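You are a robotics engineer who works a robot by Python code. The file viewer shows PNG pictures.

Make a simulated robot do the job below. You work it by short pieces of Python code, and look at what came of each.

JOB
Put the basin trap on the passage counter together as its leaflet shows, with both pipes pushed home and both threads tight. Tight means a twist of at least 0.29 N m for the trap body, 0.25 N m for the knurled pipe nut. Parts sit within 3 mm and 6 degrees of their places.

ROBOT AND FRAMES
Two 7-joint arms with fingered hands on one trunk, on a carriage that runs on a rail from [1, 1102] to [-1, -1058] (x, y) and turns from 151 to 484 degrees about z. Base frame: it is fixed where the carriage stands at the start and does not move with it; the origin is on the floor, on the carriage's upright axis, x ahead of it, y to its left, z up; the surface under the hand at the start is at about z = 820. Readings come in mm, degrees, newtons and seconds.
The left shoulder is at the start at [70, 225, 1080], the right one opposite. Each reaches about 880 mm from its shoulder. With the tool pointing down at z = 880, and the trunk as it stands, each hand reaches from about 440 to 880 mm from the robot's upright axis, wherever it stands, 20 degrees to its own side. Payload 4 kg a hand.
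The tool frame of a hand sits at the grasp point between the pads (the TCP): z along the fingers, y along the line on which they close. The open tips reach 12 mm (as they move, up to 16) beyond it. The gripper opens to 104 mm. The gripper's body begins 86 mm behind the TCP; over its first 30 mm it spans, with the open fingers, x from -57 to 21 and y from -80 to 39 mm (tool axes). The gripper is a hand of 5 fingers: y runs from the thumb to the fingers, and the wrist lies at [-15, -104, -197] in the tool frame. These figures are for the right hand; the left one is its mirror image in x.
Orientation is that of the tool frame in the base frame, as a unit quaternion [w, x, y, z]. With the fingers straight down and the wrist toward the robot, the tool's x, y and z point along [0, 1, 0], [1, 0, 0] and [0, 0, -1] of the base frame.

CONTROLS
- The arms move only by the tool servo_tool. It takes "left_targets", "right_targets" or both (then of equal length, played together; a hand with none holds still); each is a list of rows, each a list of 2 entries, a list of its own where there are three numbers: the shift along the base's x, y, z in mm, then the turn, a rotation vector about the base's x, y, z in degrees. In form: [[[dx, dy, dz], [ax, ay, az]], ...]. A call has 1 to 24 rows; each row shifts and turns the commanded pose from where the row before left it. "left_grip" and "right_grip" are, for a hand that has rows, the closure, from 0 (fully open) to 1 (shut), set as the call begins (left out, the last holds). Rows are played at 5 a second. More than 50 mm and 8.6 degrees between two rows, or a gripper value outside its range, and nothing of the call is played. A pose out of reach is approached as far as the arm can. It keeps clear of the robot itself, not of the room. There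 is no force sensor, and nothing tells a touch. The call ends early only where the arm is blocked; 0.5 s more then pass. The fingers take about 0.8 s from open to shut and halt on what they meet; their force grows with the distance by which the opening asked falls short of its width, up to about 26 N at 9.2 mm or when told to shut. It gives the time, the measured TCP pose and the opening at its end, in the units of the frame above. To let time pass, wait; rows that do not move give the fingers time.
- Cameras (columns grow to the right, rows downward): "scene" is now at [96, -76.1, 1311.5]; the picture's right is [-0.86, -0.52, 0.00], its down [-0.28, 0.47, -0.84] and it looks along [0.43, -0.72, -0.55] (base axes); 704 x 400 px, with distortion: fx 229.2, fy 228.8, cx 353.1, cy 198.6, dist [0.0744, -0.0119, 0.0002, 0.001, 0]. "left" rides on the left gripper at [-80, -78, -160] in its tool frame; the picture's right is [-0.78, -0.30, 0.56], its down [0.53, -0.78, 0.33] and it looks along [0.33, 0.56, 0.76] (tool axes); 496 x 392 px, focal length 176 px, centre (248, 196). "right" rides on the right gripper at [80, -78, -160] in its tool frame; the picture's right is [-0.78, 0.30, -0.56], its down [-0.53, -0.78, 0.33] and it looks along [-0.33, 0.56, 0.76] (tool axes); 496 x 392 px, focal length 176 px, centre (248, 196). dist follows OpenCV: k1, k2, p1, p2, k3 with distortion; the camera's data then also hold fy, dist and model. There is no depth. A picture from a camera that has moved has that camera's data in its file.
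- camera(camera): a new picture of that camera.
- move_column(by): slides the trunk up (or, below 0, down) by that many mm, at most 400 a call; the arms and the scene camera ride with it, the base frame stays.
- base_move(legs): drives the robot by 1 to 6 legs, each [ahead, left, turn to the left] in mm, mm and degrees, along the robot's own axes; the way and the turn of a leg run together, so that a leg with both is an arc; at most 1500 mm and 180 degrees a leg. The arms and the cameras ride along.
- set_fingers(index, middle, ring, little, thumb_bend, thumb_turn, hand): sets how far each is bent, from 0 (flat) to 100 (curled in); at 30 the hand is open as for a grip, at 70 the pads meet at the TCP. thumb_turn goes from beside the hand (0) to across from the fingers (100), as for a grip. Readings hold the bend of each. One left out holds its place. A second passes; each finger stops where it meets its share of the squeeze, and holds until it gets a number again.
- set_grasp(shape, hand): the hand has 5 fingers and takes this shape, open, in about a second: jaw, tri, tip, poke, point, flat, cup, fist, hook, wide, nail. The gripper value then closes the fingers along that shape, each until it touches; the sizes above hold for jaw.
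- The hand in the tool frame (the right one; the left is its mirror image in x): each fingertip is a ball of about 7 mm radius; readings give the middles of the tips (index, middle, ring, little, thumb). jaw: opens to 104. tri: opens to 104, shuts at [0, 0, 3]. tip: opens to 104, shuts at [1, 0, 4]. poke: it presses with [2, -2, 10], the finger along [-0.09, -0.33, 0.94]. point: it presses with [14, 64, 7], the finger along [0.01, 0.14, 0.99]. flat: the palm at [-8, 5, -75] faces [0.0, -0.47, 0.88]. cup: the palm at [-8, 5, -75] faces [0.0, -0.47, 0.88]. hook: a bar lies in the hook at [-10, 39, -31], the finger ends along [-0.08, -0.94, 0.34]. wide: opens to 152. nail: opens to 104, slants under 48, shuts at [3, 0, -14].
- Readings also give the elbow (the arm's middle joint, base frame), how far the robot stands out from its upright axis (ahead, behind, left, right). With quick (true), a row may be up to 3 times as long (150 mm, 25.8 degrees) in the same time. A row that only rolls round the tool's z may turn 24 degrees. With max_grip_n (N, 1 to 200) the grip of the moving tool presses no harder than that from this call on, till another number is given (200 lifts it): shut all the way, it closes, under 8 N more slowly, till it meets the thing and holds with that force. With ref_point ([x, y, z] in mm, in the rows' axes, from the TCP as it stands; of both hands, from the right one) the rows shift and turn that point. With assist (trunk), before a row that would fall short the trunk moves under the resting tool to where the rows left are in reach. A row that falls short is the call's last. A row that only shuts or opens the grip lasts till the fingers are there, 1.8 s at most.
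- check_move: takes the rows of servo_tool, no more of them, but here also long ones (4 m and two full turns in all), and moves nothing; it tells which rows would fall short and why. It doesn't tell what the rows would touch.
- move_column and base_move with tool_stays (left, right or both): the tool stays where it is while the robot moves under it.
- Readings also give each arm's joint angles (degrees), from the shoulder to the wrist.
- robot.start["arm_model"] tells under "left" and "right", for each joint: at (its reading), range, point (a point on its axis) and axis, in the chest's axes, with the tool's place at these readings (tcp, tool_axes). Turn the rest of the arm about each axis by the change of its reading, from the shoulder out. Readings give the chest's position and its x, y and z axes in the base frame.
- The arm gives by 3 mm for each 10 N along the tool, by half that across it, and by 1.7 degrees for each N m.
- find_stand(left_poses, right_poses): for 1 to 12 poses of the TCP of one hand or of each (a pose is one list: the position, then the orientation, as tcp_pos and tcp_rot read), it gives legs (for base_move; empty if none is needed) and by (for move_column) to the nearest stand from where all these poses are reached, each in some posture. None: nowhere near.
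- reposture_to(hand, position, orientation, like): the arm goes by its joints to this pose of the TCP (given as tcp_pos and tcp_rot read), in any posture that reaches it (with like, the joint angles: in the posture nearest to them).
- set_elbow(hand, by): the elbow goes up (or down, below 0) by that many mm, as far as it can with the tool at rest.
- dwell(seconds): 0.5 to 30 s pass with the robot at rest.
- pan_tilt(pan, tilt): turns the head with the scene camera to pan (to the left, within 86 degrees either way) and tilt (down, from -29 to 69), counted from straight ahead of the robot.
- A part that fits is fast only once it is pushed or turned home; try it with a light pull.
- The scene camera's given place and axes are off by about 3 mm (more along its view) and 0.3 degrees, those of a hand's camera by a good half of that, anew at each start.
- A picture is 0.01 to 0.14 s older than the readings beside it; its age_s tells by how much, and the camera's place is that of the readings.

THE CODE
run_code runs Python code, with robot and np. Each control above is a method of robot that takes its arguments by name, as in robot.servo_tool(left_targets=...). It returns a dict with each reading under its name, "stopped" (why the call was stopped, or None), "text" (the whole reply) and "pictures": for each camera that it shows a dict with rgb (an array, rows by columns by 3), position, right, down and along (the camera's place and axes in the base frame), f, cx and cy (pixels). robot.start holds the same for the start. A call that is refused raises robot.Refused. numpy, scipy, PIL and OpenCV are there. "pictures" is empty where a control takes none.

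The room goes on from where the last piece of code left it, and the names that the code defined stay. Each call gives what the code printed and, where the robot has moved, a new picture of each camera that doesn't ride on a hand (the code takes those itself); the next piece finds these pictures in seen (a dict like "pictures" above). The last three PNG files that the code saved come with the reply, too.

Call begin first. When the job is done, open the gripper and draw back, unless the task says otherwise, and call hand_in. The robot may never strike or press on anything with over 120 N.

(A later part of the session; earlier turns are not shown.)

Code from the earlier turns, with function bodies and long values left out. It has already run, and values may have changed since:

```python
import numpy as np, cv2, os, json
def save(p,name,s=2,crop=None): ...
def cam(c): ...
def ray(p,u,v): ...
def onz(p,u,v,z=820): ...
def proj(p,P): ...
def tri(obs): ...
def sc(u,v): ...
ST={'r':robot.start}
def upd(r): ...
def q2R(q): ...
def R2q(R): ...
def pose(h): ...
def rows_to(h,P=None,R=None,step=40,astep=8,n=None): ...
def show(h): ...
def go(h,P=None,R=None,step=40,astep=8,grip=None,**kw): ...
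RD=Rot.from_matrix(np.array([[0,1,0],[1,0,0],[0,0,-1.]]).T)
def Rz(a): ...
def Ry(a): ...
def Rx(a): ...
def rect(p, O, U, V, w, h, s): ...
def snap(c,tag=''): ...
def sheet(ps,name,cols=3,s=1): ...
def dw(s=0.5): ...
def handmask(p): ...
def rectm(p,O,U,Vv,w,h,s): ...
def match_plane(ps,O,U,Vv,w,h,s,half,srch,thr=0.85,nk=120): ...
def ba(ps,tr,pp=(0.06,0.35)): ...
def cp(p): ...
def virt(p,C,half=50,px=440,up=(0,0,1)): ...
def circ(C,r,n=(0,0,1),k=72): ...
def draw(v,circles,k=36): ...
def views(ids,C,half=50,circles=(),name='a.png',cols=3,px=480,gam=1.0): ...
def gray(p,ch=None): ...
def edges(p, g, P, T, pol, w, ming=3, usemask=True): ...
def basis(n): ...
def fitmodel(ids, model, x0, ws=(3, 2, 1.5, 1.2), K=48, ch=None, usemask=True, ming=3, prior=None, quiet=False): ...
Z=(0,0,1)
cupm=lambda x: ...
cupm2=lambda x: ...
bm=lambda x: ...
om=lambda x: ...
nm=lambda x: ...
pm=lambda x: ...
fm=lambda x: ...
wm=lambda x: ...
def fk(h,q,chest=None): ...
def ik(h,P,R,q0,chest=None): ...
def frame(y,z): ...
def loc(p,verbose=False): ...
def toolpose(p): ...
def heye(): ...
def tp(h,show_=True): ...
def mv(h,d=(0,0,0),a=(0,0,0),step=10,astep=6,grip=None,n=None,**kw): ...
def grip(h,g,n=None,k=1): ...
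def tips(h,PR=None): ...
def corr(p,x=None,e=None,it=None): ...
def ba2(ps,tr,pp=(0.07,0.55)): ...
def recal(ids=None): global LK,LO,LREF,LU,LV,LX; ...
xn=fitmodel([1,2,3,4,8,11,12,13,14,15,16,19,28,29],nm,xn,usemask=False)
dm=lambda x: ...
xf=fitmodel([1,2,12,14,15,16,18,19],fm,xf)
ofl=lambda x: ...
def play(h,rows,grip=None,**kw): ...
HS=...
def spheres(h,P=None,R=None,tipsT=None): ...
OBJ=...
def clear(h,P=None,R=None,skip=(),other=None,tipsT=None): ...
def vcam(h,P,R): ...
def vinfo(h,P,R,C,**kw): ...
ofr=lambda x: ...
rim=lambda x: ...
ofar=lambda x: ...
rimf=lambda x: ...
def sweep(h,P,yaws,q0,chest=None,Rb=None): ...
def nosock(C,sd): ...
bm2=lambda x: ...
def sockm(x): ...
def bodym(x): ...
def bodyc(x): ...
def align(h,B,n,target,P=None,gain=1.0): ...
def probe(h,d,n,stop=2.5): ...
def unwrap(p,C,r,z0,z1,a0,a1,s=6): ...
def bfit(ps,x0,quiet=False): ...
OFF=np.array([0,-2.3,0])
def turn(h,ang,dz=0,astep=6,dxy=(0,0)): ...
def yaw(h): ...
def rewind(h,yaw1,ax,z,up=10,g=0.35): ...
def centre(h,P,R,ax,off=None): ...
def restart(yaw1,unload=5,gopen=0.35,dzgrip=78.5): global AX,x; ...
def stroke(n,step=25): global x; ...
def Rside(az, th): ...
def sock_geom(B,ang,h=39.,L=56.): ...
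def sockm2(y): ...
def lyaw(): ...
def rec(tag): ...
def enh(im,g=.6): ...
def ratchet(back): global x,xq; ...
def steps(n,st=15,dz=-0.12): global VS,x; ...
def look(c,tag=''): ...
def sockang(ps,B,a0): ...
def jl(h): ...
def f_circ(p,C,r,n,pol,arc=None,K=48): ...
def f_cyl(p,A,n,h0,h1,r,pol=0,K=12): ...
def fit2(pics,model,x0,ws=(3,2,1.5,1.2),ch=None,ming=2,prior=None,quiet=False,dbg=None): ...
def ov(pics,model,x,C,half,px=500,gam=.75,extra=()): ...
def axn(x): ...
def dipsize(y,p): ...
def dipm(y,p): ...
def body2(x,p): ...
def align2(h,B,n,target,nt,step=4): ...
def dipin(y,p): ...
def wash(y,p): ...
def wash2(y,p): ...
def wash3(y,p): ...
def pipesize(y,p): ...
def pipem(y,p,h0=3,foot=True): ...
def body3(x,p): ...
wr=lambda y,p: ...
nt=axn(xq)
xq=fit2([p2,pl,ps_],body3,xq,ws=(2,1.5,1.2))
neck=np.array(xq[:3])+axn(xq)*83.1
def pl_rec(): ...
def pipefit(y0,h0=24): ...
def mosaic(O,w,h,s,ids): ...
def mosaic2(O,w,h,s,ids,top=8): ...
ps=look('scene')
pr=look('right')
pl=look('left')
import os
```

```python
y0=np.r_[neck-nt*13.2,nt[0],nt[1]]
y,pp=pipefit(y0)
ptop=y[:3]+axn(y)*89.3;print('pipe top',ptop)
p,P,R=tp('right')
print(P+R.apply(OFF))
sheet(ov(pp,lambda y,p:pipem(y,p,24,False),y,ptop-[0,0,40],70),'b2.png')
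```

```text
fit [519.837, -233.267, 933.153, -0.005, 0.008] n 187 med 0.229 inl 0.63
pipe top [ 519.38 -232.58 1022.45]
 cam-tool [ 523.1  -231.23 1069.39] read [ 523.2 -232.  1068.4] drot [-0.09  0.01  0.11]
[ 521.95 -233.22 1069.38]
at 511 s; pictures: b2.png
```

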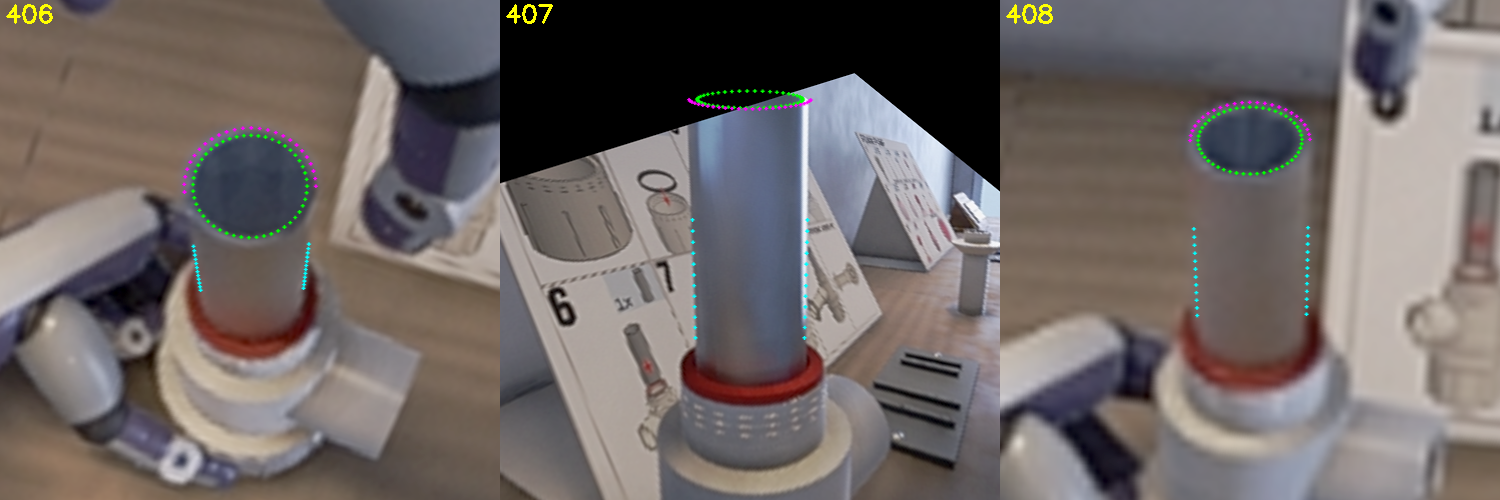

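```python
R=Rz(60)*RD
P=np.array([519.6,-233.3,1040.])-R.apply(OFF)*[1,1,0]
go('right',P,R,step=10)
p,P_,R_=tp('right');print(P_+R_.apply(OFF))
mv('right',[0,0,-56],step=8)
probe('right',[0,0,-3],14,stop=2.0)
pl=look('left');pr=look('right');ps=look('scene')
sheet([virt(q,[520,-233,990],70,500) for q in (pl,pr,ps)],'b3.png')
```

```text
right t 512.2 pos [ 519.4 -230.8 1039.5] x [-0.865, 0.502, 0.002] y [0.502, 0.865, -0.001] z [-0.002, 0.001, -1.0] w 67.2 J [108.6, 23.8, -94.2, 97.9, 97.4, -55.3, 16.8]
 cam-tool [ 520.38 -230.43 1040.25] read [ 519.4 -230.8 1039.5] drot [-0.06  0.03 -0.04]
[ 519.22 -232.42 1040.25]
right t 514.2 pos [ 520.2 -232.2  983.9] x [-0.865, 0.502, 0.004] y [0.502, 0.865, -0.001] z [-0.004, 0.001, -1.0] w 67.2 J [104.1, 24.1, -98.1, 100.5, 90.6, -50.1, 19.7]
1 [ 519.1 -233.5  980.5] lag -0.4 z [-0.002, 0.001, -1.0] w 67.2 [8.5, 41.1, 4.8] [-0.6, -40.9, 3.7]
2 [ 520.5 -231.9  979.6] lag 1.7 z [-0.002, 0.001, -1.0] w 67.2 [8.5, 41.1, 4.8] [-0.6, -40.9, 3.7]
3 [ 519.4 -232.1  974.8] lag -0.1 z [-0.002, 0.001, -1.0] w 67.2 [8.5, 41.1, 4.8] [-0.6, -40.9, 3.7]
4 [ 519.8 -232.3  971.3] lag -0.6 z [-0.002, 0.001, -1.0] w 67.2 [8.5, 41.1, 4.8] [-0.6, -40.9, 3.7]
5 [ 519.8 -232.1  969. ] lag 0.1 z [-0.002, 0.001, -1.0] w 67.2 [8.5, 41.1, 4.8] [-0.6, -40.9, 3.7]
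6 [ 519.8 -231.9  964.9] lag -1.0 z [-0.002, 0.001, -1.0] w 67.2 [8.5, 41.1, 4.8] [-0.6, -40.9, 3.7]
7 [ 520.4 -231.6  962.7] lag -0.2 z [-0.002, 0.001, -1.0] w 67.2 [8.5, 41.1, 4.8] [-0.6, -40.9, 3.7]
8 [ 520.5 -231.6  960. ] lag 0.1 z [-0.002, 0.001, -1.0] w 67.2 [8.5, 41.1, 4.8] [-0.6, -40.9, 3.7]
9 [ 520.4 -230.8  957. ] lag 0.1 z [-0.002, 0.001, -1.0] w 67.2 [8.5, 41.1, 4.8] [-0.6, -40.9, 3.7]
10 [ 519.5 -231.8  952.7] lag -1.2 z [-0.004, 0.001, -1.0] w 67.2 [8.5, 41.1, 4.8] [-0.6, -40.9, 3.7]
11 [ 519.8 -231.5  949.4] lag -1.5 z [-0.004, 0.001, -1.0] w 67.2 [8.5, 41.1, 4.8] [-0.6, -40.9, 3.7]
12 [ 519.5 -231.7  948.6] lag 0.7 z [-0.002, 0.001, -1.0] w 67.2 [8.5, 41.1, 4.8] [-0.6, -40.9, 3.7]
13 [ 520.5 -231.8  947. ] lag 2.1 z [-0.001, 0.002, -1.0] w 67.2 [8.5, 41.1, 4.8] [-0.6, -40.9, 3.7]
at 522 s; pictures: scene, b3.png
```

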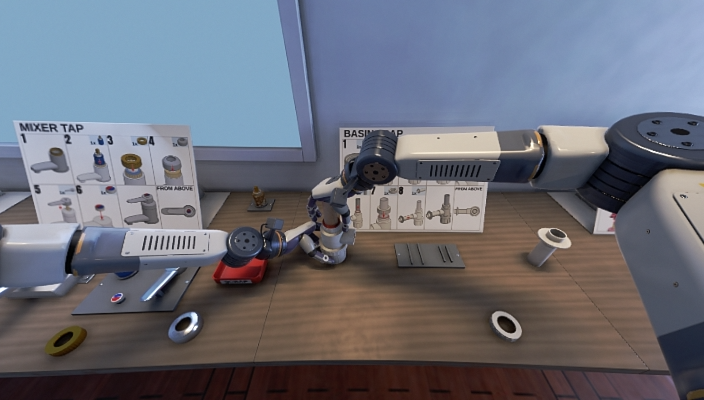

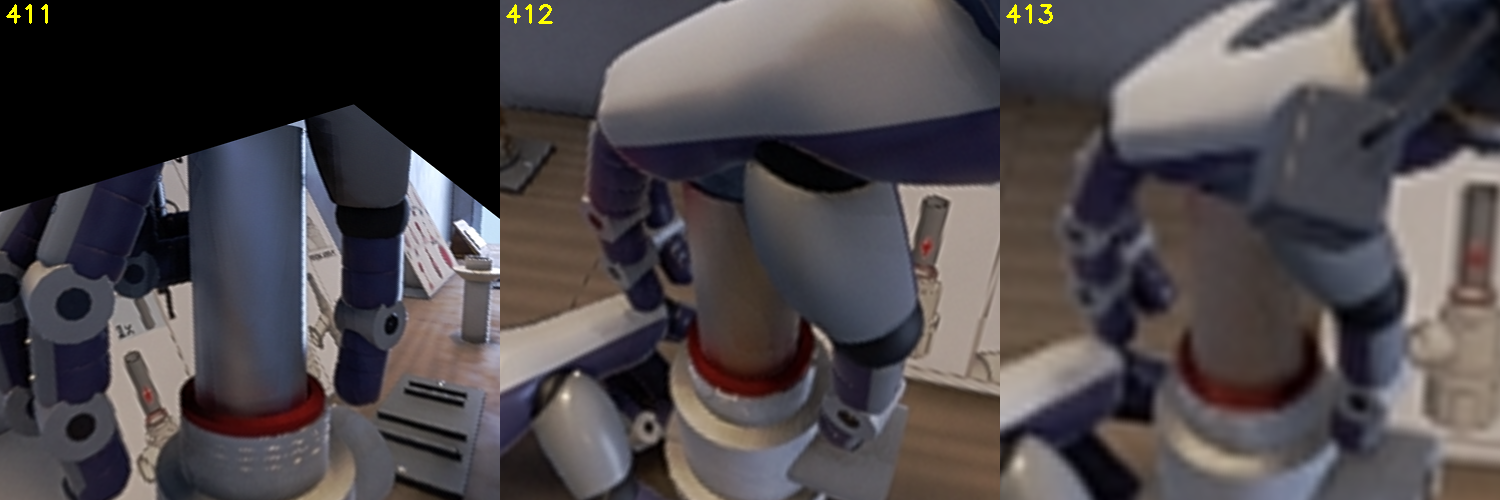

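```python
probe('right',[0,0,-1.5],2,stop=2.5)
p,P_,R_=tp('right')
pl=look('left')
yy=fit2([pl,p],lambda y,p:pipem(y,p,24,False)[2:],y,prior=[3,3,.1,.05,.05])
mv('right',[0,0,12],step=6)
mv('right',[0,0,110],step=15)
y,pp=pipefit(y0)
ptop=y[:3]+axn(y)*89.3;print('pipe top',ptop)
for yw in (60,90,120,30):
    for Pn in ([340,-596,900],[340,-596,832]):
        q,e=ik('right',np.array(Pn,float),Rz(yw)*RD,np.array(ST['r']['right_joint angles']));print(yw,Pn,q.round(0),round(e,1))
```

```text
1 [ 520.1 -232.3  946.4] lag 0.9 z [0.001, 0.004, -1.0] w 67.2 [8.5, 41.1, 4.8] [-0.6, -40.9, 3.7]
2 [ 519.9 -232.2  946. ] lag 2.0 z [0.004, 0.007, -1.0] w 67.2 [8.5, 41.1, 4.8] [-0.6, -40.9, 3.7]
 cam-tool [ 520.87 -230.54  946.28] read [ 519.9 -232.2  946. ] drot [-0.04  0.16  0.02]
fit [518.151, -233.481, 933.153, 0.02, 0.014] n 42 med 0.201 inl 0.71
right t 523.8 pos [ 520.  -231.6  954.8] x [-0.864, 0.504, 0.002] y [0.504, 0.864, -0.001] z [-0.002, 0.001, -1.0] w 67.2 J [102.2, 23.9, -100.5, 101.1, 87.5, -47.4, 21.2]
right t 525.8 pos [ 520.  -231.7 1063.1] x [-0.864, 0.504, 0.002] y [0.504, 0.864, -0.001] z [-0.002, 0.001, -1.0] w 67.2 J [110.9, 23.5, -92.9, 96.3, 100.5, -57.4, 15.5]
fit [519.214, -232.759, 933.025, 0.01, 0.001] n 176 med 0.169 inl 0.73
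pipe top [ 520.1  -232.71 1022.32]
60 [340, -596, 900] [ 101.  102. -105.  134.  105.  -56.  -34.] 0.0
60 [340, -596, 832] [  93.   99. -113.  132.   99.  -44.  -38.] 0.0
90 [340, -596, 900] [ 101.   93. -105.  125.  120.  -69.  -66.] 0.0
90 [340, -596, 832] [  93.   91. -111.  122.  116.  -58.  -72.] 0.0
120 [340, -596, 900] [  96.   83. -101.  118.  125.  -83.  -89.] 0.0
120 [340, -596, 832] [  89.   81. -106.  116.  121.  -74.  -95.] 0.0
30 [340, -596, 900] [ 69. 105. -79. 141.  85. -44.   6.] 11.4
30 [340, -596, 832] [  87.  103. -111.  141.   62.  -39.   16.] 1.5
at 526 s; pictures: scene
```

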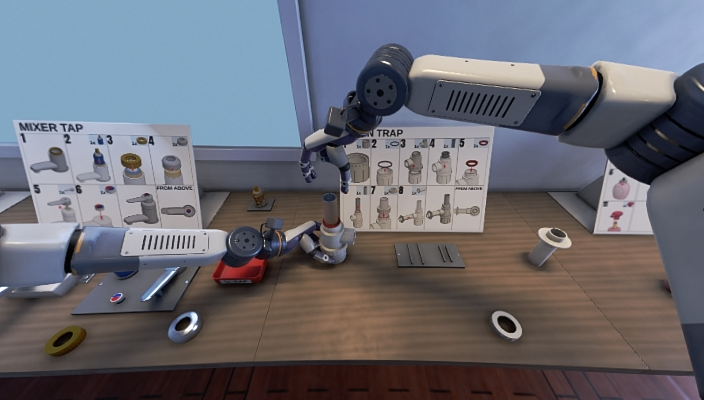

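```python
for yw in (95,110):
    rows=rows_to('right',[400,-480,1050],Rz(yw)*RD,n=1)
    rows+=[[[-60,-116,-130],[0,0,0]],[[0,0,-88],[0,0,0]]]
    r=robot.check_move(right_targets=rows);print(yw,r['text'][:600])
    print(clear('right',np.array([340,-596,832.]),Rz(yw)*RD,skip=('nut',)))
```

```text
95 every row is in reach
right fingertips at the last pose, as now bent (base frame): [[327.0, -556.0, 829.0], [344.0, -555.0, 829.0], [366.0, -601.0, 889.0], [377.0, -602.0, 895.0], [344.0, -637.0, 830.0]]
{'table': -1, 'outlet': 100, 'leaflet': 209, 'bottle': 230}
110 every row is in reach
right fingertips at the last pose, as now bent (base frame): [[317.0, -561.0, 829.0], [333.0, -555.0, 829.0], [366.0, -594.0, 889.0], [377.0, -592.0, 895.0], [354.0, -635.0, 830.0]]
{'table': -1, 'outlet': 86, 'leaflet': 214, 'bottle': 233}
at 526 s; pictures: scene
```

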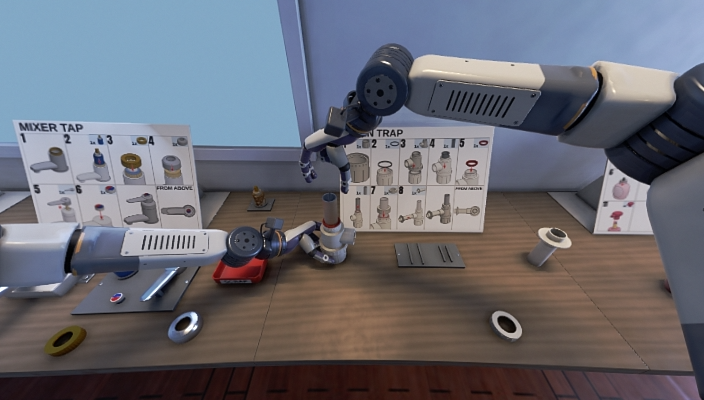

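```python
go('right',[400,-480,1055],Rz(105)*RD,step=30)
go('right',[340,-596,900],Rz(105)*RD,step=30,grip=0.27)
p,P_,R_=tp('right');ps=look('scene')
xn2=fitmodel([p['id'],ps['id']],nm,xn,usemask=False,ws=(4,3,2,1.5,1.2),prior=[5,5,.3,.5,.5])
views([p['id'],ps['id']],xn2[:3],50,[(xn2[:3],xn2[3],Z),(xn2[:3],xn2[4],Z)],name='b4.png',cols=2,gam=.8)
sheet([p],'b5.png',cols=1,s=1.5)
```

```text
right t 528.3 pos [ 399.1 -480.7 1056.8] x [-0.965, -0.262, -0.006] y [-0.262, 0.965, -0.003] z [0.006, -0.001, -1.0] w 67.2 J [99.8, 63.1, -78.4, 112.9, 131.2, -83.2, -50.5]
right t 530.3 pos [ 341.5 -595.4  898.9] x [-0.964, -0.267, 0.004] y [-0.267, 0.964, 0.003] z [-0.004, 0.001, -1.0] w 76.5 J [80.8, 86.9, -86.2, 120.1, 123.2, -76.0, -78.2]
 cam-tool [ 341.89 -594.37  899.06] read [ 341.5 -595.4  898.9] drot [-0.1   0.01  0.04]
fit [ 340.95 -597.34  834.55   25.83   15.97] n 172 med 0.096 inl 0.86
at 530 s; pictures: scene, b4.png, b5.png
```

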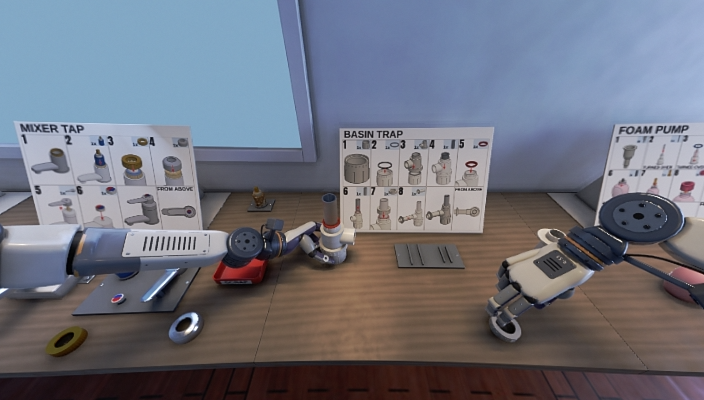

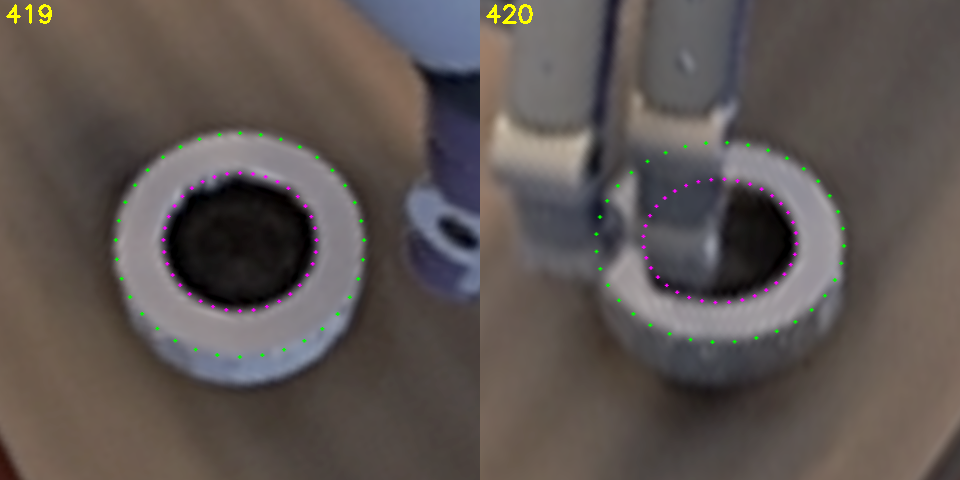

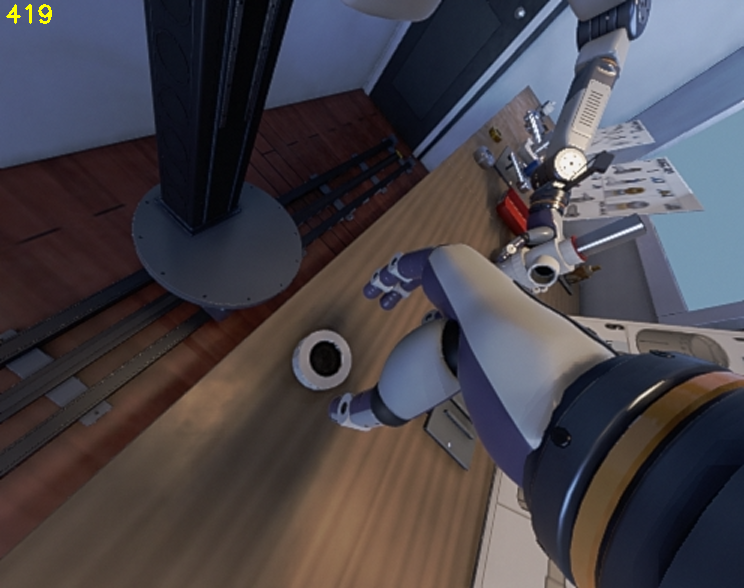

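```python
OFFN=np.array([0,-1.5,0.])
R=Rz(105)*RD
P=np.array([341.,-597.2,855])-R.apply(OFFN)*[1,1,0]
go('right',P,R,step=12)
p2,P_,R_=tp('right')
xn2=fitmodel([p['id'],p2['id'],ps['id']],nm,xn2,usemask=False,ws=(2,1.5,1.2),prior=[5,5,1,.5,.5])
d=centre('right',P_,R_,xn2[:2],OFFN);print(d)
d[2]=834.0-P_[2]
mv('right',d,step=5)
p3,P_,R_=tp('right');print(P_+R_.apply(OFFN), tips('right',(P_,R_)))
sheet([virt(p3,xn2[:3],60,500),virt(look('scene'),xn2[:3],60,500)],'b6.png',cols=2)
```

```text
right t 531.4 pos [ 340.7 -595.2  856.4] x [-0.966, -0.258, 0.006] y [-0.258, 0.966, 0.001] z [-0.006, -0.001, -1.0] w 76.5 J [75.9, 86.2, -89.1, 119.2, 120.1, -70.2, -81.6]
 cam-tool [ 340.17 -594.92  855.61] read [ 340.7 -595.2  856.4] drot [ 0.01 -0.08  0.13]
fit [ 341.   -597.37  834.56   25.91   15.92] n 259 med 0.172 inl 0.86
[ 0.44 -1.    0.  ]
right t 532.7 pos [ 342.  -596.8  832.8] x [-0.967, -0.256, 0.004] y [-0.256, 0.967, -0.001] z [-0.004, -0.002, -1.0] w 76.5 J [73.4, 85.2, -90.4, 117.8, 118.9, -67.6, -83.7]
 cam-tool [ 341.28 -595.64  833.21] read [ 342.  -596.8  832.8] drot [ 0.19 -0.03  0.13]
[ 341.67 -597.09  833.2 ] [[ 321.14 -554.33  829.8 ]
 [ 337.1  -549.76  829.35]
 [ 367.1  -595.57  888.82]
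 [ 379.52 -594.74  894.69]
 [ 352.87 -640.26  829.84]]
at 533 s; pictures: scene, b6.png
```

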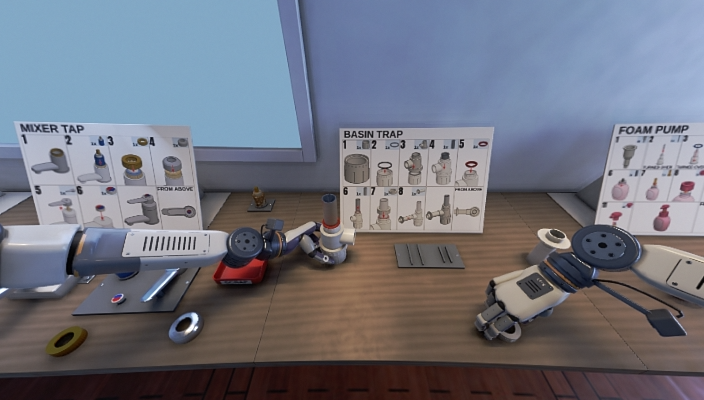

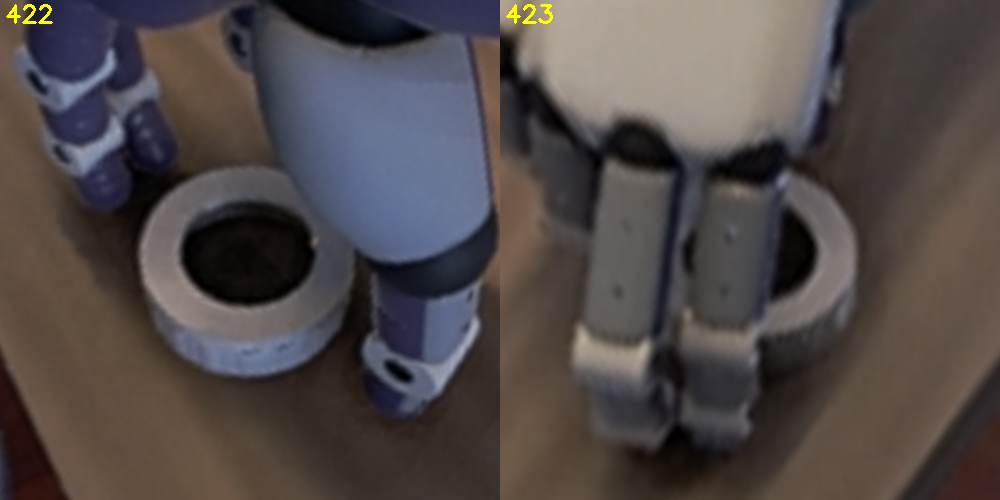

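```python
grip('right',0.42,n=12)
grip('right',1.0,n=12,k=2)
pa,Pa,Ra=tp('right')
mv('right',[0,0,24],step=6)
pb,Pb,Rb=tp('right');print(ST['r']['right_grip_width'],ST['r']['right_fingertips'])
sheet([virt(pa,Pa+[0,0,0],50,500),virt(pb,Pb,50,500),virt(look('scene'),Pb,50,500)],'b7.png')
```

```text
right w 60.2 [47.0, 47.0, 95.0, 96.0, 47.0, 100.0] [[9.6, 37.8, 3.6], [-7.7, 37.7, 4.5], [-25.1, -6.2, -55.2], [-36.9, -7.9, -62.4], [-0.2, -37.8, 2.5]]
right w 43.5 [53.0, 54.0, 100.0, 100.0, 52.0, 100.0] [[8.7, 28.3, 3.6], [-9.0, 28.4, 3.9], [-24.9, -7.1, -62.1], [-36.3, -6.8, -67.2], [0.6, -30.6, 2.9]]
 cam-tool [ 341.33 -595.37  833.47] read [ 342.  -596.7  833.1] drot [ 0.09 -0.05 -0.  ]
right t 537.0 pos [ 340.9 -596.3  856.7] x [-0.966, -0.258, 0.004] y [-0.258, 0.966, -0.001] z [-0.004, -0.003, -1.0] w 43.5 J [75.1, 86.3, -88.1, 119.0, 120.2, -70.6, -81.7]
 cam-tool [ 340.75 -596.72  857.09] read [ 340.9 -596.3  856.7] drot [ 0.04  0.06 -0.  ]
43.5 [[8.7, 28.3, 3.6], [-9.0, 28.4, 3.9], [-25.2, -5.0, -65.5], [-37.7, -5.2, -71.5], [0.6, -30.6, 2.9]]
at 537 s; pictures: scene, b7.png
```

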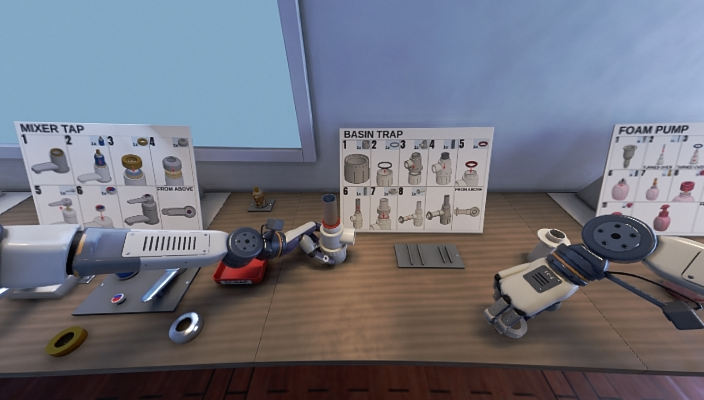

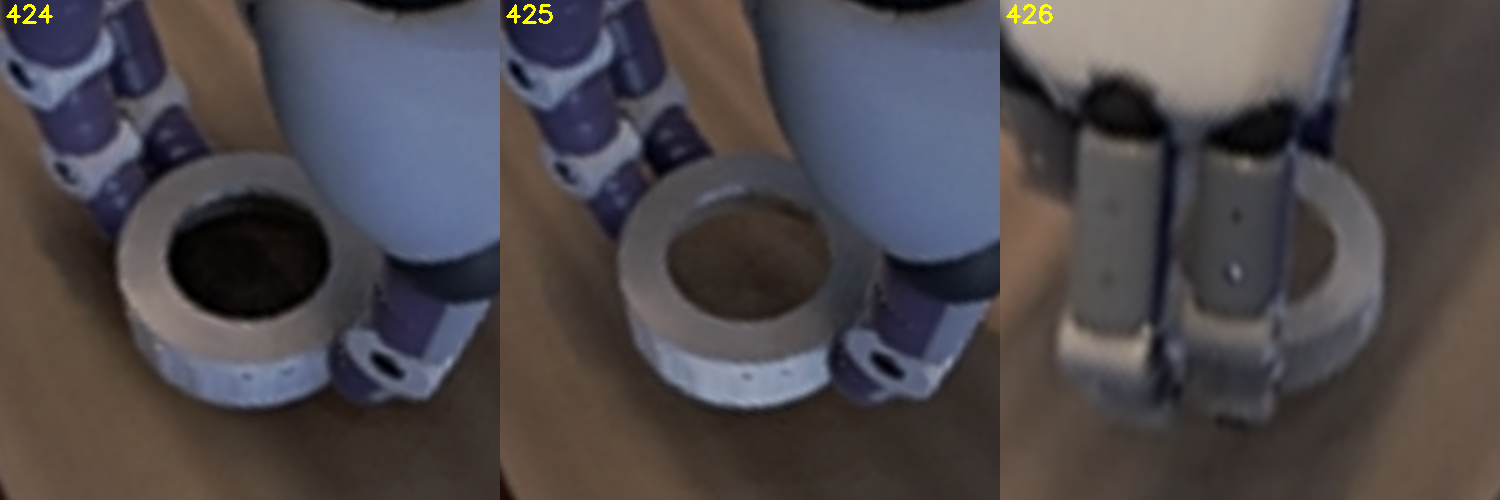

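```python
def nutm(x,p,bottom=True):
    n=axn(x);C=np.array(x[:3])
    F=[f_circ(p,C,25.9,n,0,(-1,1)),f_circ(p,C,16.0,n,0,(-1,1))]
    if bottom:F.append(f_circ(p,C-n*15.5,25.9,n,0,(.3,1)))
    return F
xa=fit2([pa],nutm,np.r_[xn2[:3]+[0.3,1,0.5],0,0],prior=[3,3,.5,.02,.02])
loca=Ra.inv().apply(xa[:3]-Pa);print('in tool',loca,Ra.inv().apply(axn(xa)))
xb=fit2([pb],nutm,np.r_[Pb+Rb.apply(loca),0,0],prior=[3,3,.5,.02,.02])
locb=Rb.inv().apply(xb[:3]-Pb);print('in tool',locb,Rb.inv().apply(axn(xb)))
sheet(ov([pa],nutm,xa,xa[:3],40)+ov([pb],nutm,xb,xb[:3],40),'b8.png',cols=2)
go('right',[390,-420,880],Rz(105)*RD,step=20)
print(ST['r']['right_grip_width'],clear('right',skip=('nut',)))
```

```text
fit [340.296, -596.649, 835.169, 0.002, 0.013] n 109 med 0.17 inl 0.81
in tool [ 1.33 -0.96 -1.7 ] [-0.    0.01 -1.  ]
fit [339.953, -597.506, 857.398, 0.007, 0.037] n 108 med 0.221 inl 0.7
in tool [ 0.97 -0.56 -0.3 ] [-0.01  0.03 -1.  ]
right t 539.3 pos [ 390.5 -420.6  880.4] x [-0.967, -0.254, -0.001] y [-0.254, 0.967, -0.004] z [0.002, -0.004, -1.0] w 43.5 J [83.9, 58.2, -91.4, 120.2, 111.5, -60.0, -50.8]
43.5 {'table': 48, 'trap': 107, 'hand': 141, 'leaflet': 190}
at 539 s; pictures: scene, b8.png
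```

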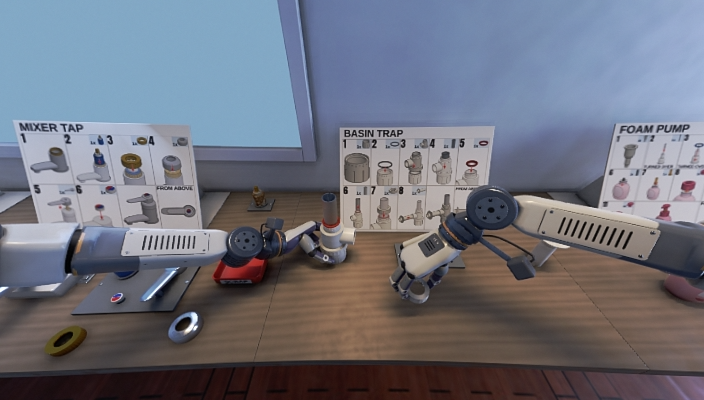

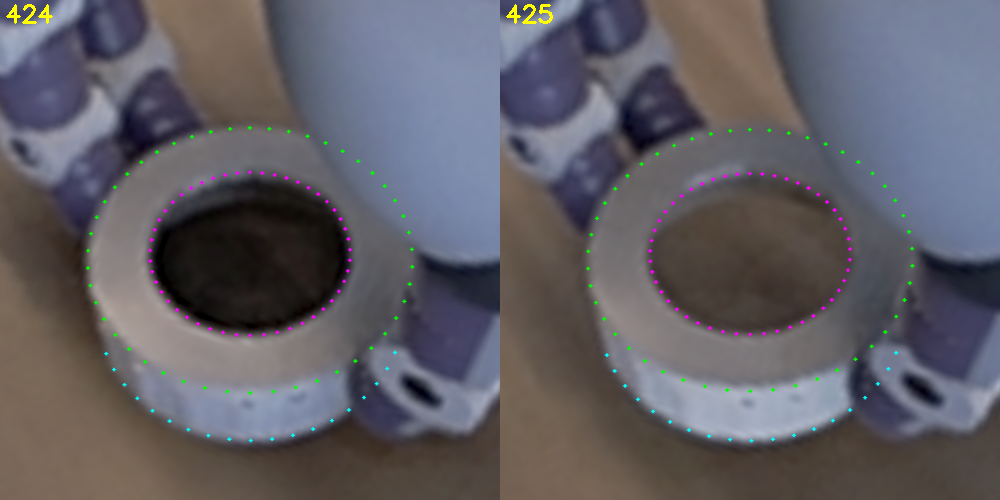

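```python
NL=np.array([1.1,-0.9,-1.5])
go('right',[430,-370,1056],Rz(105)*RD,step=20)
R=Rz(110)*RD
P=np.array([ptop[0],ptop[1],1052.])-R.apply(NL)*[1,1,0]
go('right',P,R,step=20)
p,P_,R_=tp('right');ps=look('scene');pl=look('left')
def both(x,p):
    F=[]
    if p['cam']!='left':
        F+=nutm(x[:5],p)
    B=np.array(x[5:8]);n=axn(x[5:])
    if p['cam']=='scene': F+=[f_circ(p,B+n*89.3,13.8,n,1,(0,1))]
    if p['cam']=='right': F+=[f_circ(p,B+n*89.3,13.8,n,1,(-.3,1))]
    F+=[f_cyl(p,B,n,24,75,15.8)]
    return F
x0=np.r_[P_+R_.apply(NL),0,0,y]
xx=fit2([p,ps,pl],both,x0,ws=(2,1.5,1.2),prior=[1,1,.5,.02,.02,1,1,.3,.02,.02])
print('nut',xx[:3],'pred',x0[:3],'pipe top',xx[5:8]+axn(xx[5:])*89.3)
sheet(ov([p,ps,pl],both,xx,ptop+[0,0,5],55),'b9.png')
```

```text
right t 541.8 pos [ 431.4 -369.5 1057.8] x [-0.966, -0.258, -0.002] y [-0.258, 0.966, -0.002] z [0.002, -0.002, -1.0] w 42.8 J [101.2, 45.1, -81.8, 107.4, 126.6, -74.6, -41.4]
right t 544.0 pos [ 518.  -230.8 1051.2] x [-0.939, -0.343, 0.002] y [-0.343, 0.939, 0.0] z [-0.002, -0.0, -1.0] w 43.2 J [100.1, 15.9, -83.4, 74.9, 125.5, -77.2, -50.3]
 cam-tool [ 518.09 -230.25 1052.82] read [ 518.  -230.8 1051.2] drot [ 0.3  -0.01  0.17]
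fit [517.372, -231.361, 1053.778, 0.044, 0.004, 518.92, -232.493, 930.129, 0.025, -0.004] n 302 med 0.195 inl 0.77
nut [ 517.37 -231.36 1053.78] pred [ 517.37 -231.48 1054.32] pipe top [ 521.18 -232.87 1019.4 ]
at 544 s; pictures: scene, b9.png
```

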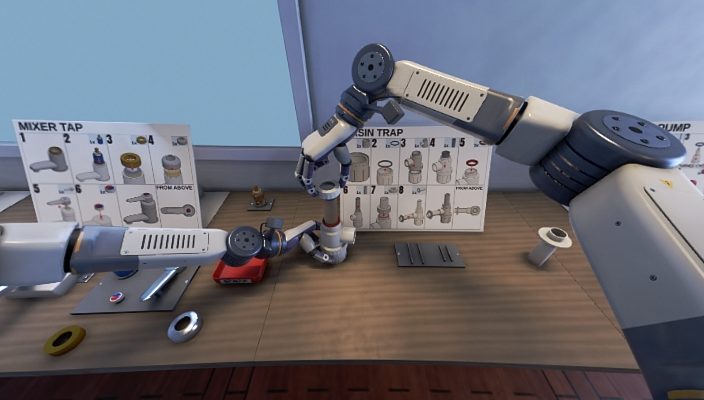

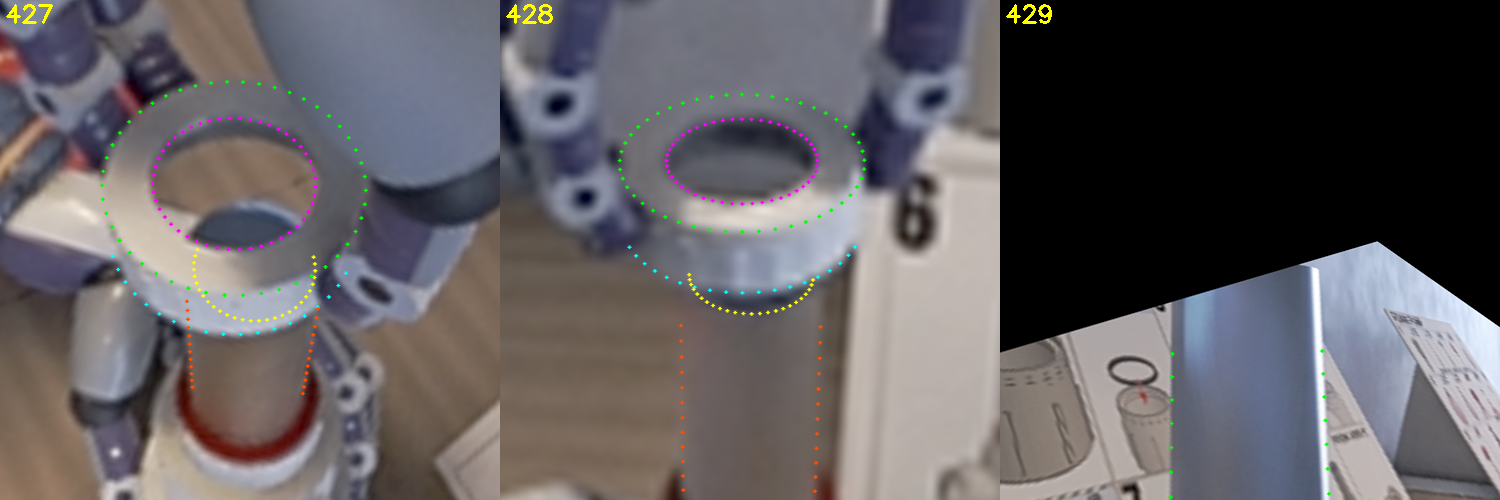

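```python
mv('right',[2.8,-1.4,-8],step=4)
mv('right',[0,0,-16],step=4)
def both(x,p):
    F=[]
    if p['cam']!='left':
        F+=nutm(x[:5],p)
    B=np.array(x[5:8]);n=axn(x[5:])
    F+=[f_cyl(p,B,n,24,58 if p['cam']!='left' else 70,15.8)]
    return F
def meas(y,half=45,name='b10.png'):
    p,P_,R_=tp('right');ps=look('scene');pl=look('left')
    x0=np.r_[P_+R_.apply(NL),0,0,y]
    xx=fit2([p,ps,pl],both,x0,ws=(2,1.5,1.2),prior=[1,1,.5,.02,.02,1,1,.01,.02,.02])
    top=xx[5:8]+axn(xx[5:])*89.3
    print('nut',xx[:3],'pred',x0[:3],'pipe top',top)
    sheet(ov([p,ps,pl],both,xx,xx[:3]-[0,0,12],half,extra=[circ(top,13.8,Z,k=24)]),name)
    return xx
xx=meas(y)
```

```text
right t 545.0 pos [ 521.4 -233.7 1043.5] x [-0.939, -0.343, -0.0] y [-0.343, 0.939, 0.0] z [0.0, 0.0, -1.0] w 43.2 J [99.2, 16.3, -83.6, 75.0, 124.9, -76.8, -50.9]
right t 546.2 pos [ 522.5 -232.9 1028. ] x [-0.939, -0.343, -0.0] y [-0.343, 0.939, 0.0] z [0.0, 0.0, -1.0] w 43.2 J [97.5, 16.8, -84.6, 76.2, 123.9, -75.0, -51.5]
 cam-tool [ 522.2  -232.75 1028.25] read [ 522.5 -232.9 1028. ] drot [0.24 0.19 0.14]
fit [521.539, -233.764, 1029.104, 0.024, 0.01, 520.111, -234.261, 933.025, 0.003, 0.031] n 279 med 0.196 inl 0.8
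nut [ 521.54 -233.76 1029.1 ] pred [ 521.48 -233.98 1029.75] pipe top [ 520.37 -231.51 1022.28]
at 546 s; pictures: scene, b10.png
```

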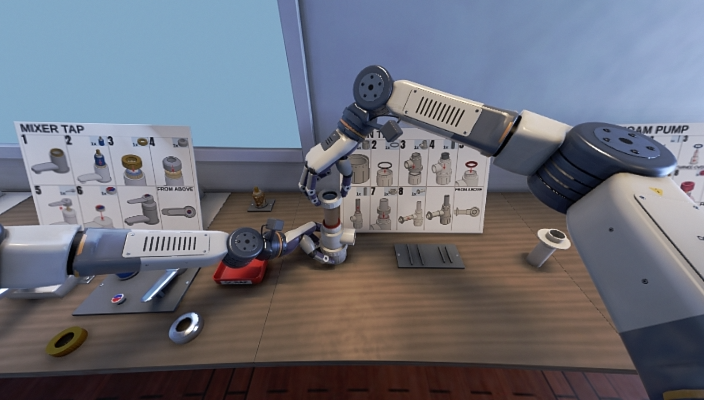

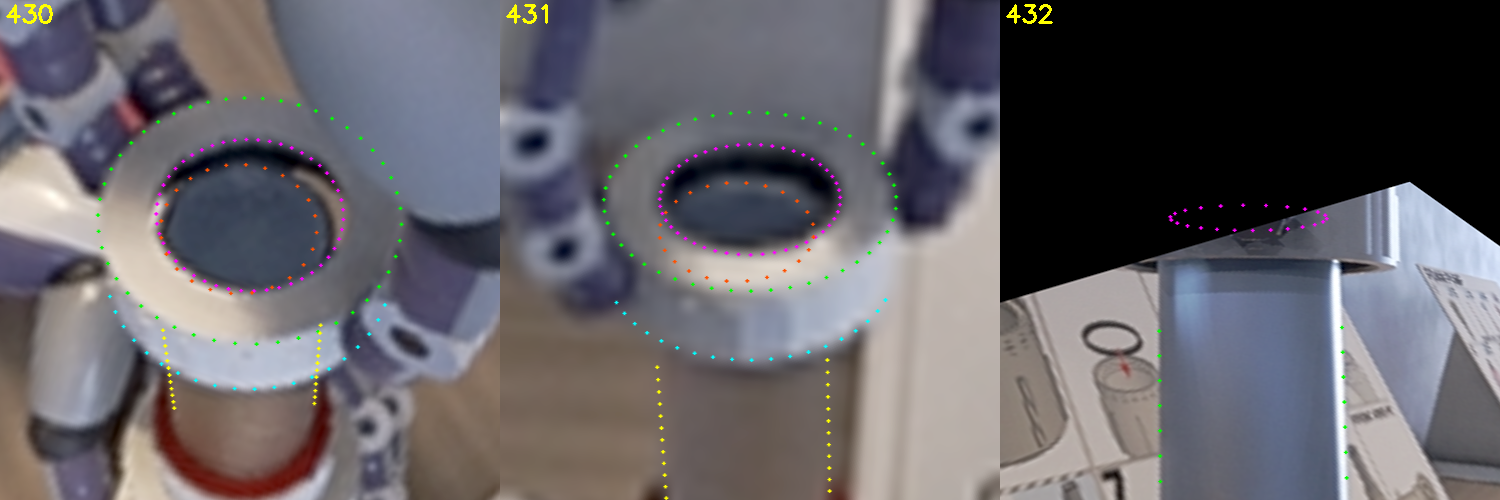

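```python
mv('right',[-0.4,0.5,0],n=1)
lag=probe('right',[0,0,-2],8,stop=2.2)
xx=meas(y,name='b11.png')
```

```text
right t 546.6 pos [ 522.3 -232.8 1027.4] x [-0.939, -0.343, -0.0] y [-0.343, 0.939, 0.0] z [0.0, 0.0, -1.0] w 43.2 J [97.5, 16.7, -84.6, 76.1, 123.9, -75.0, -51.5]
1 [ 521.9 -233.4 1025.2] lag -0.2 z [0.0, 0.0, -1.0] w 43.2 [8.7, 28.3, 3.6] [0.4, -31.0, 3.7]
2 [ 522.5 -233.  1023.4] lag -0.0 z [0.0, 0.0, -1.0] w 43.2 [8.7, 28.3, 3.6] [0.4, -31.0, 3.7]
3 [ 522.5 -232.3 1022. ] lag 0.6 z [-0.0, 0.002, -1.0] w 43.2 [8.7, 28.3, 3.6] [0.4, -31.0, 3.7]
4 [ 521.2 -232.2 1021.7] lag 2.3 z [-0.003, 0.008, -1.0] w 43.2 [8.7, 28.3, 3.6] [0.4, -31.0, 3.7]
 cam-tool [ 520.57 -231.82 1022.67] read [ 521.2 -232.2 1021.7] drot [-0.   -0.12  0.12]
fit [519.721, -232.956, 1025.19, -0.001, 0.013, 518.914, -232.084, 933.025, 0.009, 0.025] n 268 med 0.191 inl 0.77
nut [ 519.72 -232.96 1025.19] pred [ 519.85 -233.06 1024.16] pipe top [ 519.76 -229.87 1022.29]
at 549 s; pictures: scene, b11.png
```

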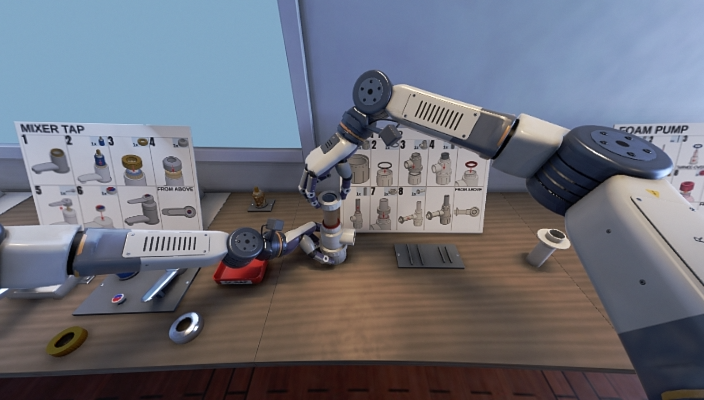

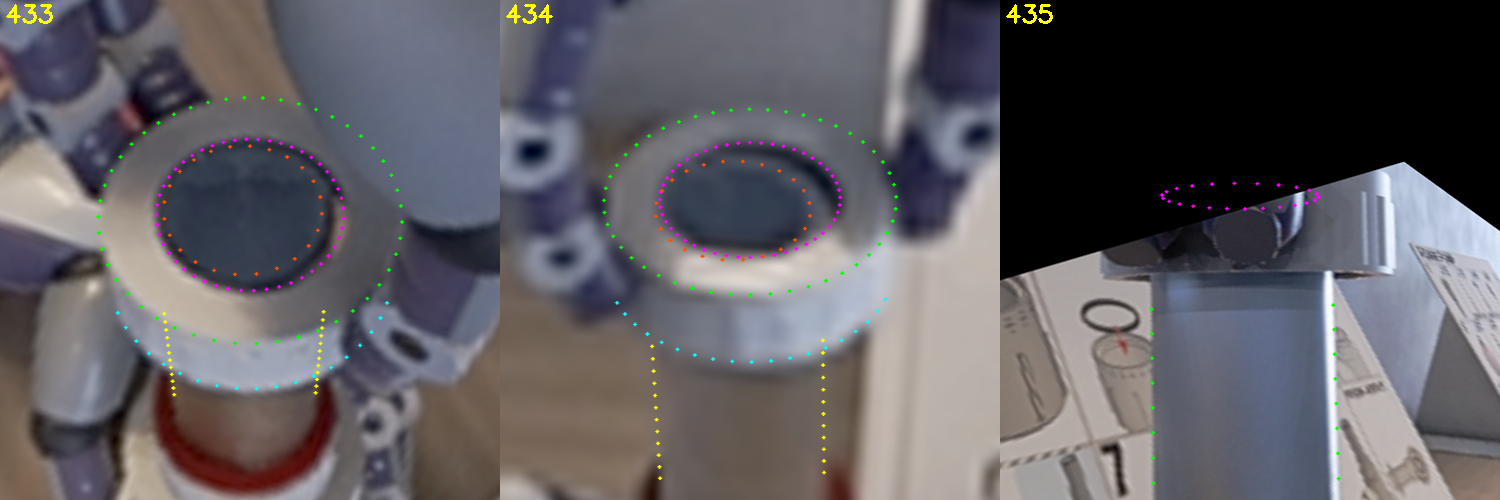

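```python
mv('right',[0,0,4.5],n=2)
p,P_,R_=tp('right');ps=look('scene');pl=look('left')
C=P_+R_.apply(NL)
vs=[virt(q,C-[0,0,6],32,600) for q in (p,ps,pl)]
for v in vs: v['rgb']=(255*(v['rgb']/255.)**.7).astype(np.uint8)
sheet(vs,'b12.png')
print(C,[ (v['right'].round(2),v['down'].round(2)) for v in vs])
```

```text
right t 549.3 pos [ 521.9 -233.9 1023.7] x [-0.939, -0.343, 0.001] y [-0.343, 0.939, 0.004] z [-0.003, 0.004, -1.0] w 42.7 J [97.0, 16.8, -84.5, 76.4, 123.5, -74.8, -51.5]
 cam-tool [ 521.46 -232.   1024.79] read [ 521.9 -233.9 1023.7] drot [0.05 0.02 0.11]
[ 520.74 -233.23 1026.29] [(array([ 0.91, -0.42,  0.  ]), array([-0.35, -0.75, -0.56])), (array([ 0.13, -0.99,  0.  ]), array([-0.64, -0.08, -0.77])), (array([-0.84, -0.55,  0.  ]), array([ 0.08, -0.12, -0.99]))]
at 549 s; pictures: scene, b12.png
```

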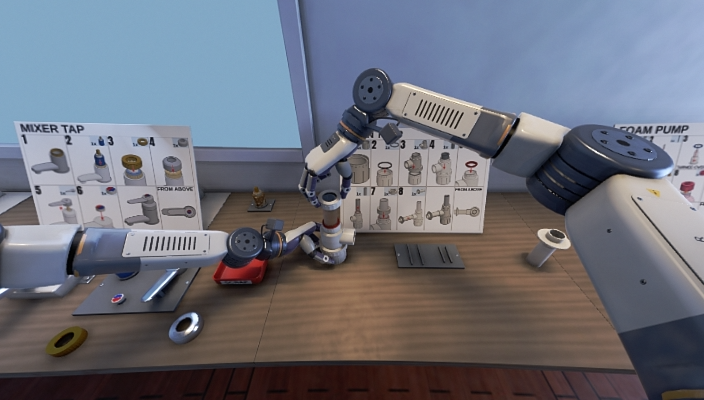

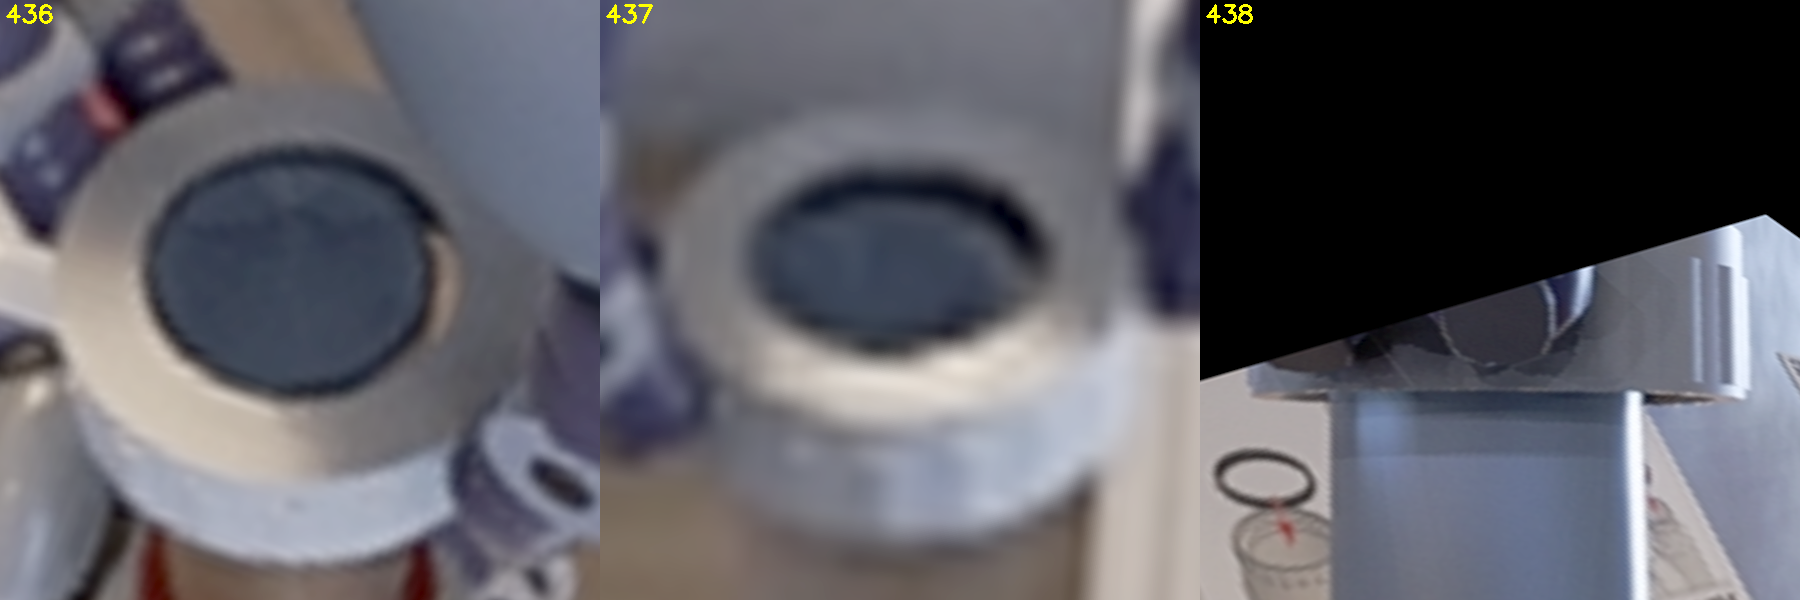

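```python
def rel(name,dz=6,half=32):
    p,P_,R_=tp('right');ps=look('scene');pl=look('left')
    C=P_+R_.apply(NL)
    vs=[virt(q,C-[0,0,dz],half,600) for q in (p,ps,pl)]
    for v in vs: v['rgb']=(255*(v['rgb']/255.)**.7).astype(np.uint8)
    sheet(vs,name);print(C);return p,ps,pl
mv('right',[0,0,1.5],n=1)
mv('right',[-0.4,2.2,0],n=2)
_=rel('b13.png')
```

```text
right t 549.7 pos [ 521.9 -232.3 1023.9] x [-0.939, -0.343, 0.001] y [-0.343, 0.939, 0.004] z [-0.003, 0.004, -1.0] w 42.7 J [97.1, 16.8, -84.4, 76.4, 123.5, -74.9, -51.4]
right t 550.4 pos [ 521.6 -232.2 1024.1] x [-0.939, -0.343, 0.001] y [-0.343, 0.939, 0.004] z [-0.003, 0.004, -1.0] w 42.7 J [97.1, 16.5, -84.4, 76.2, 123.4, -74.9, -51.3]
 cam-tool [ 521.07 -230.39 1026.08] read [ 521.6 -232.2 1024.1] drot [ 0.07 -0.13  0.13]
[ 520.34 -231.62 1027.57]
at 550 s; pictures: scene, b13.png
```

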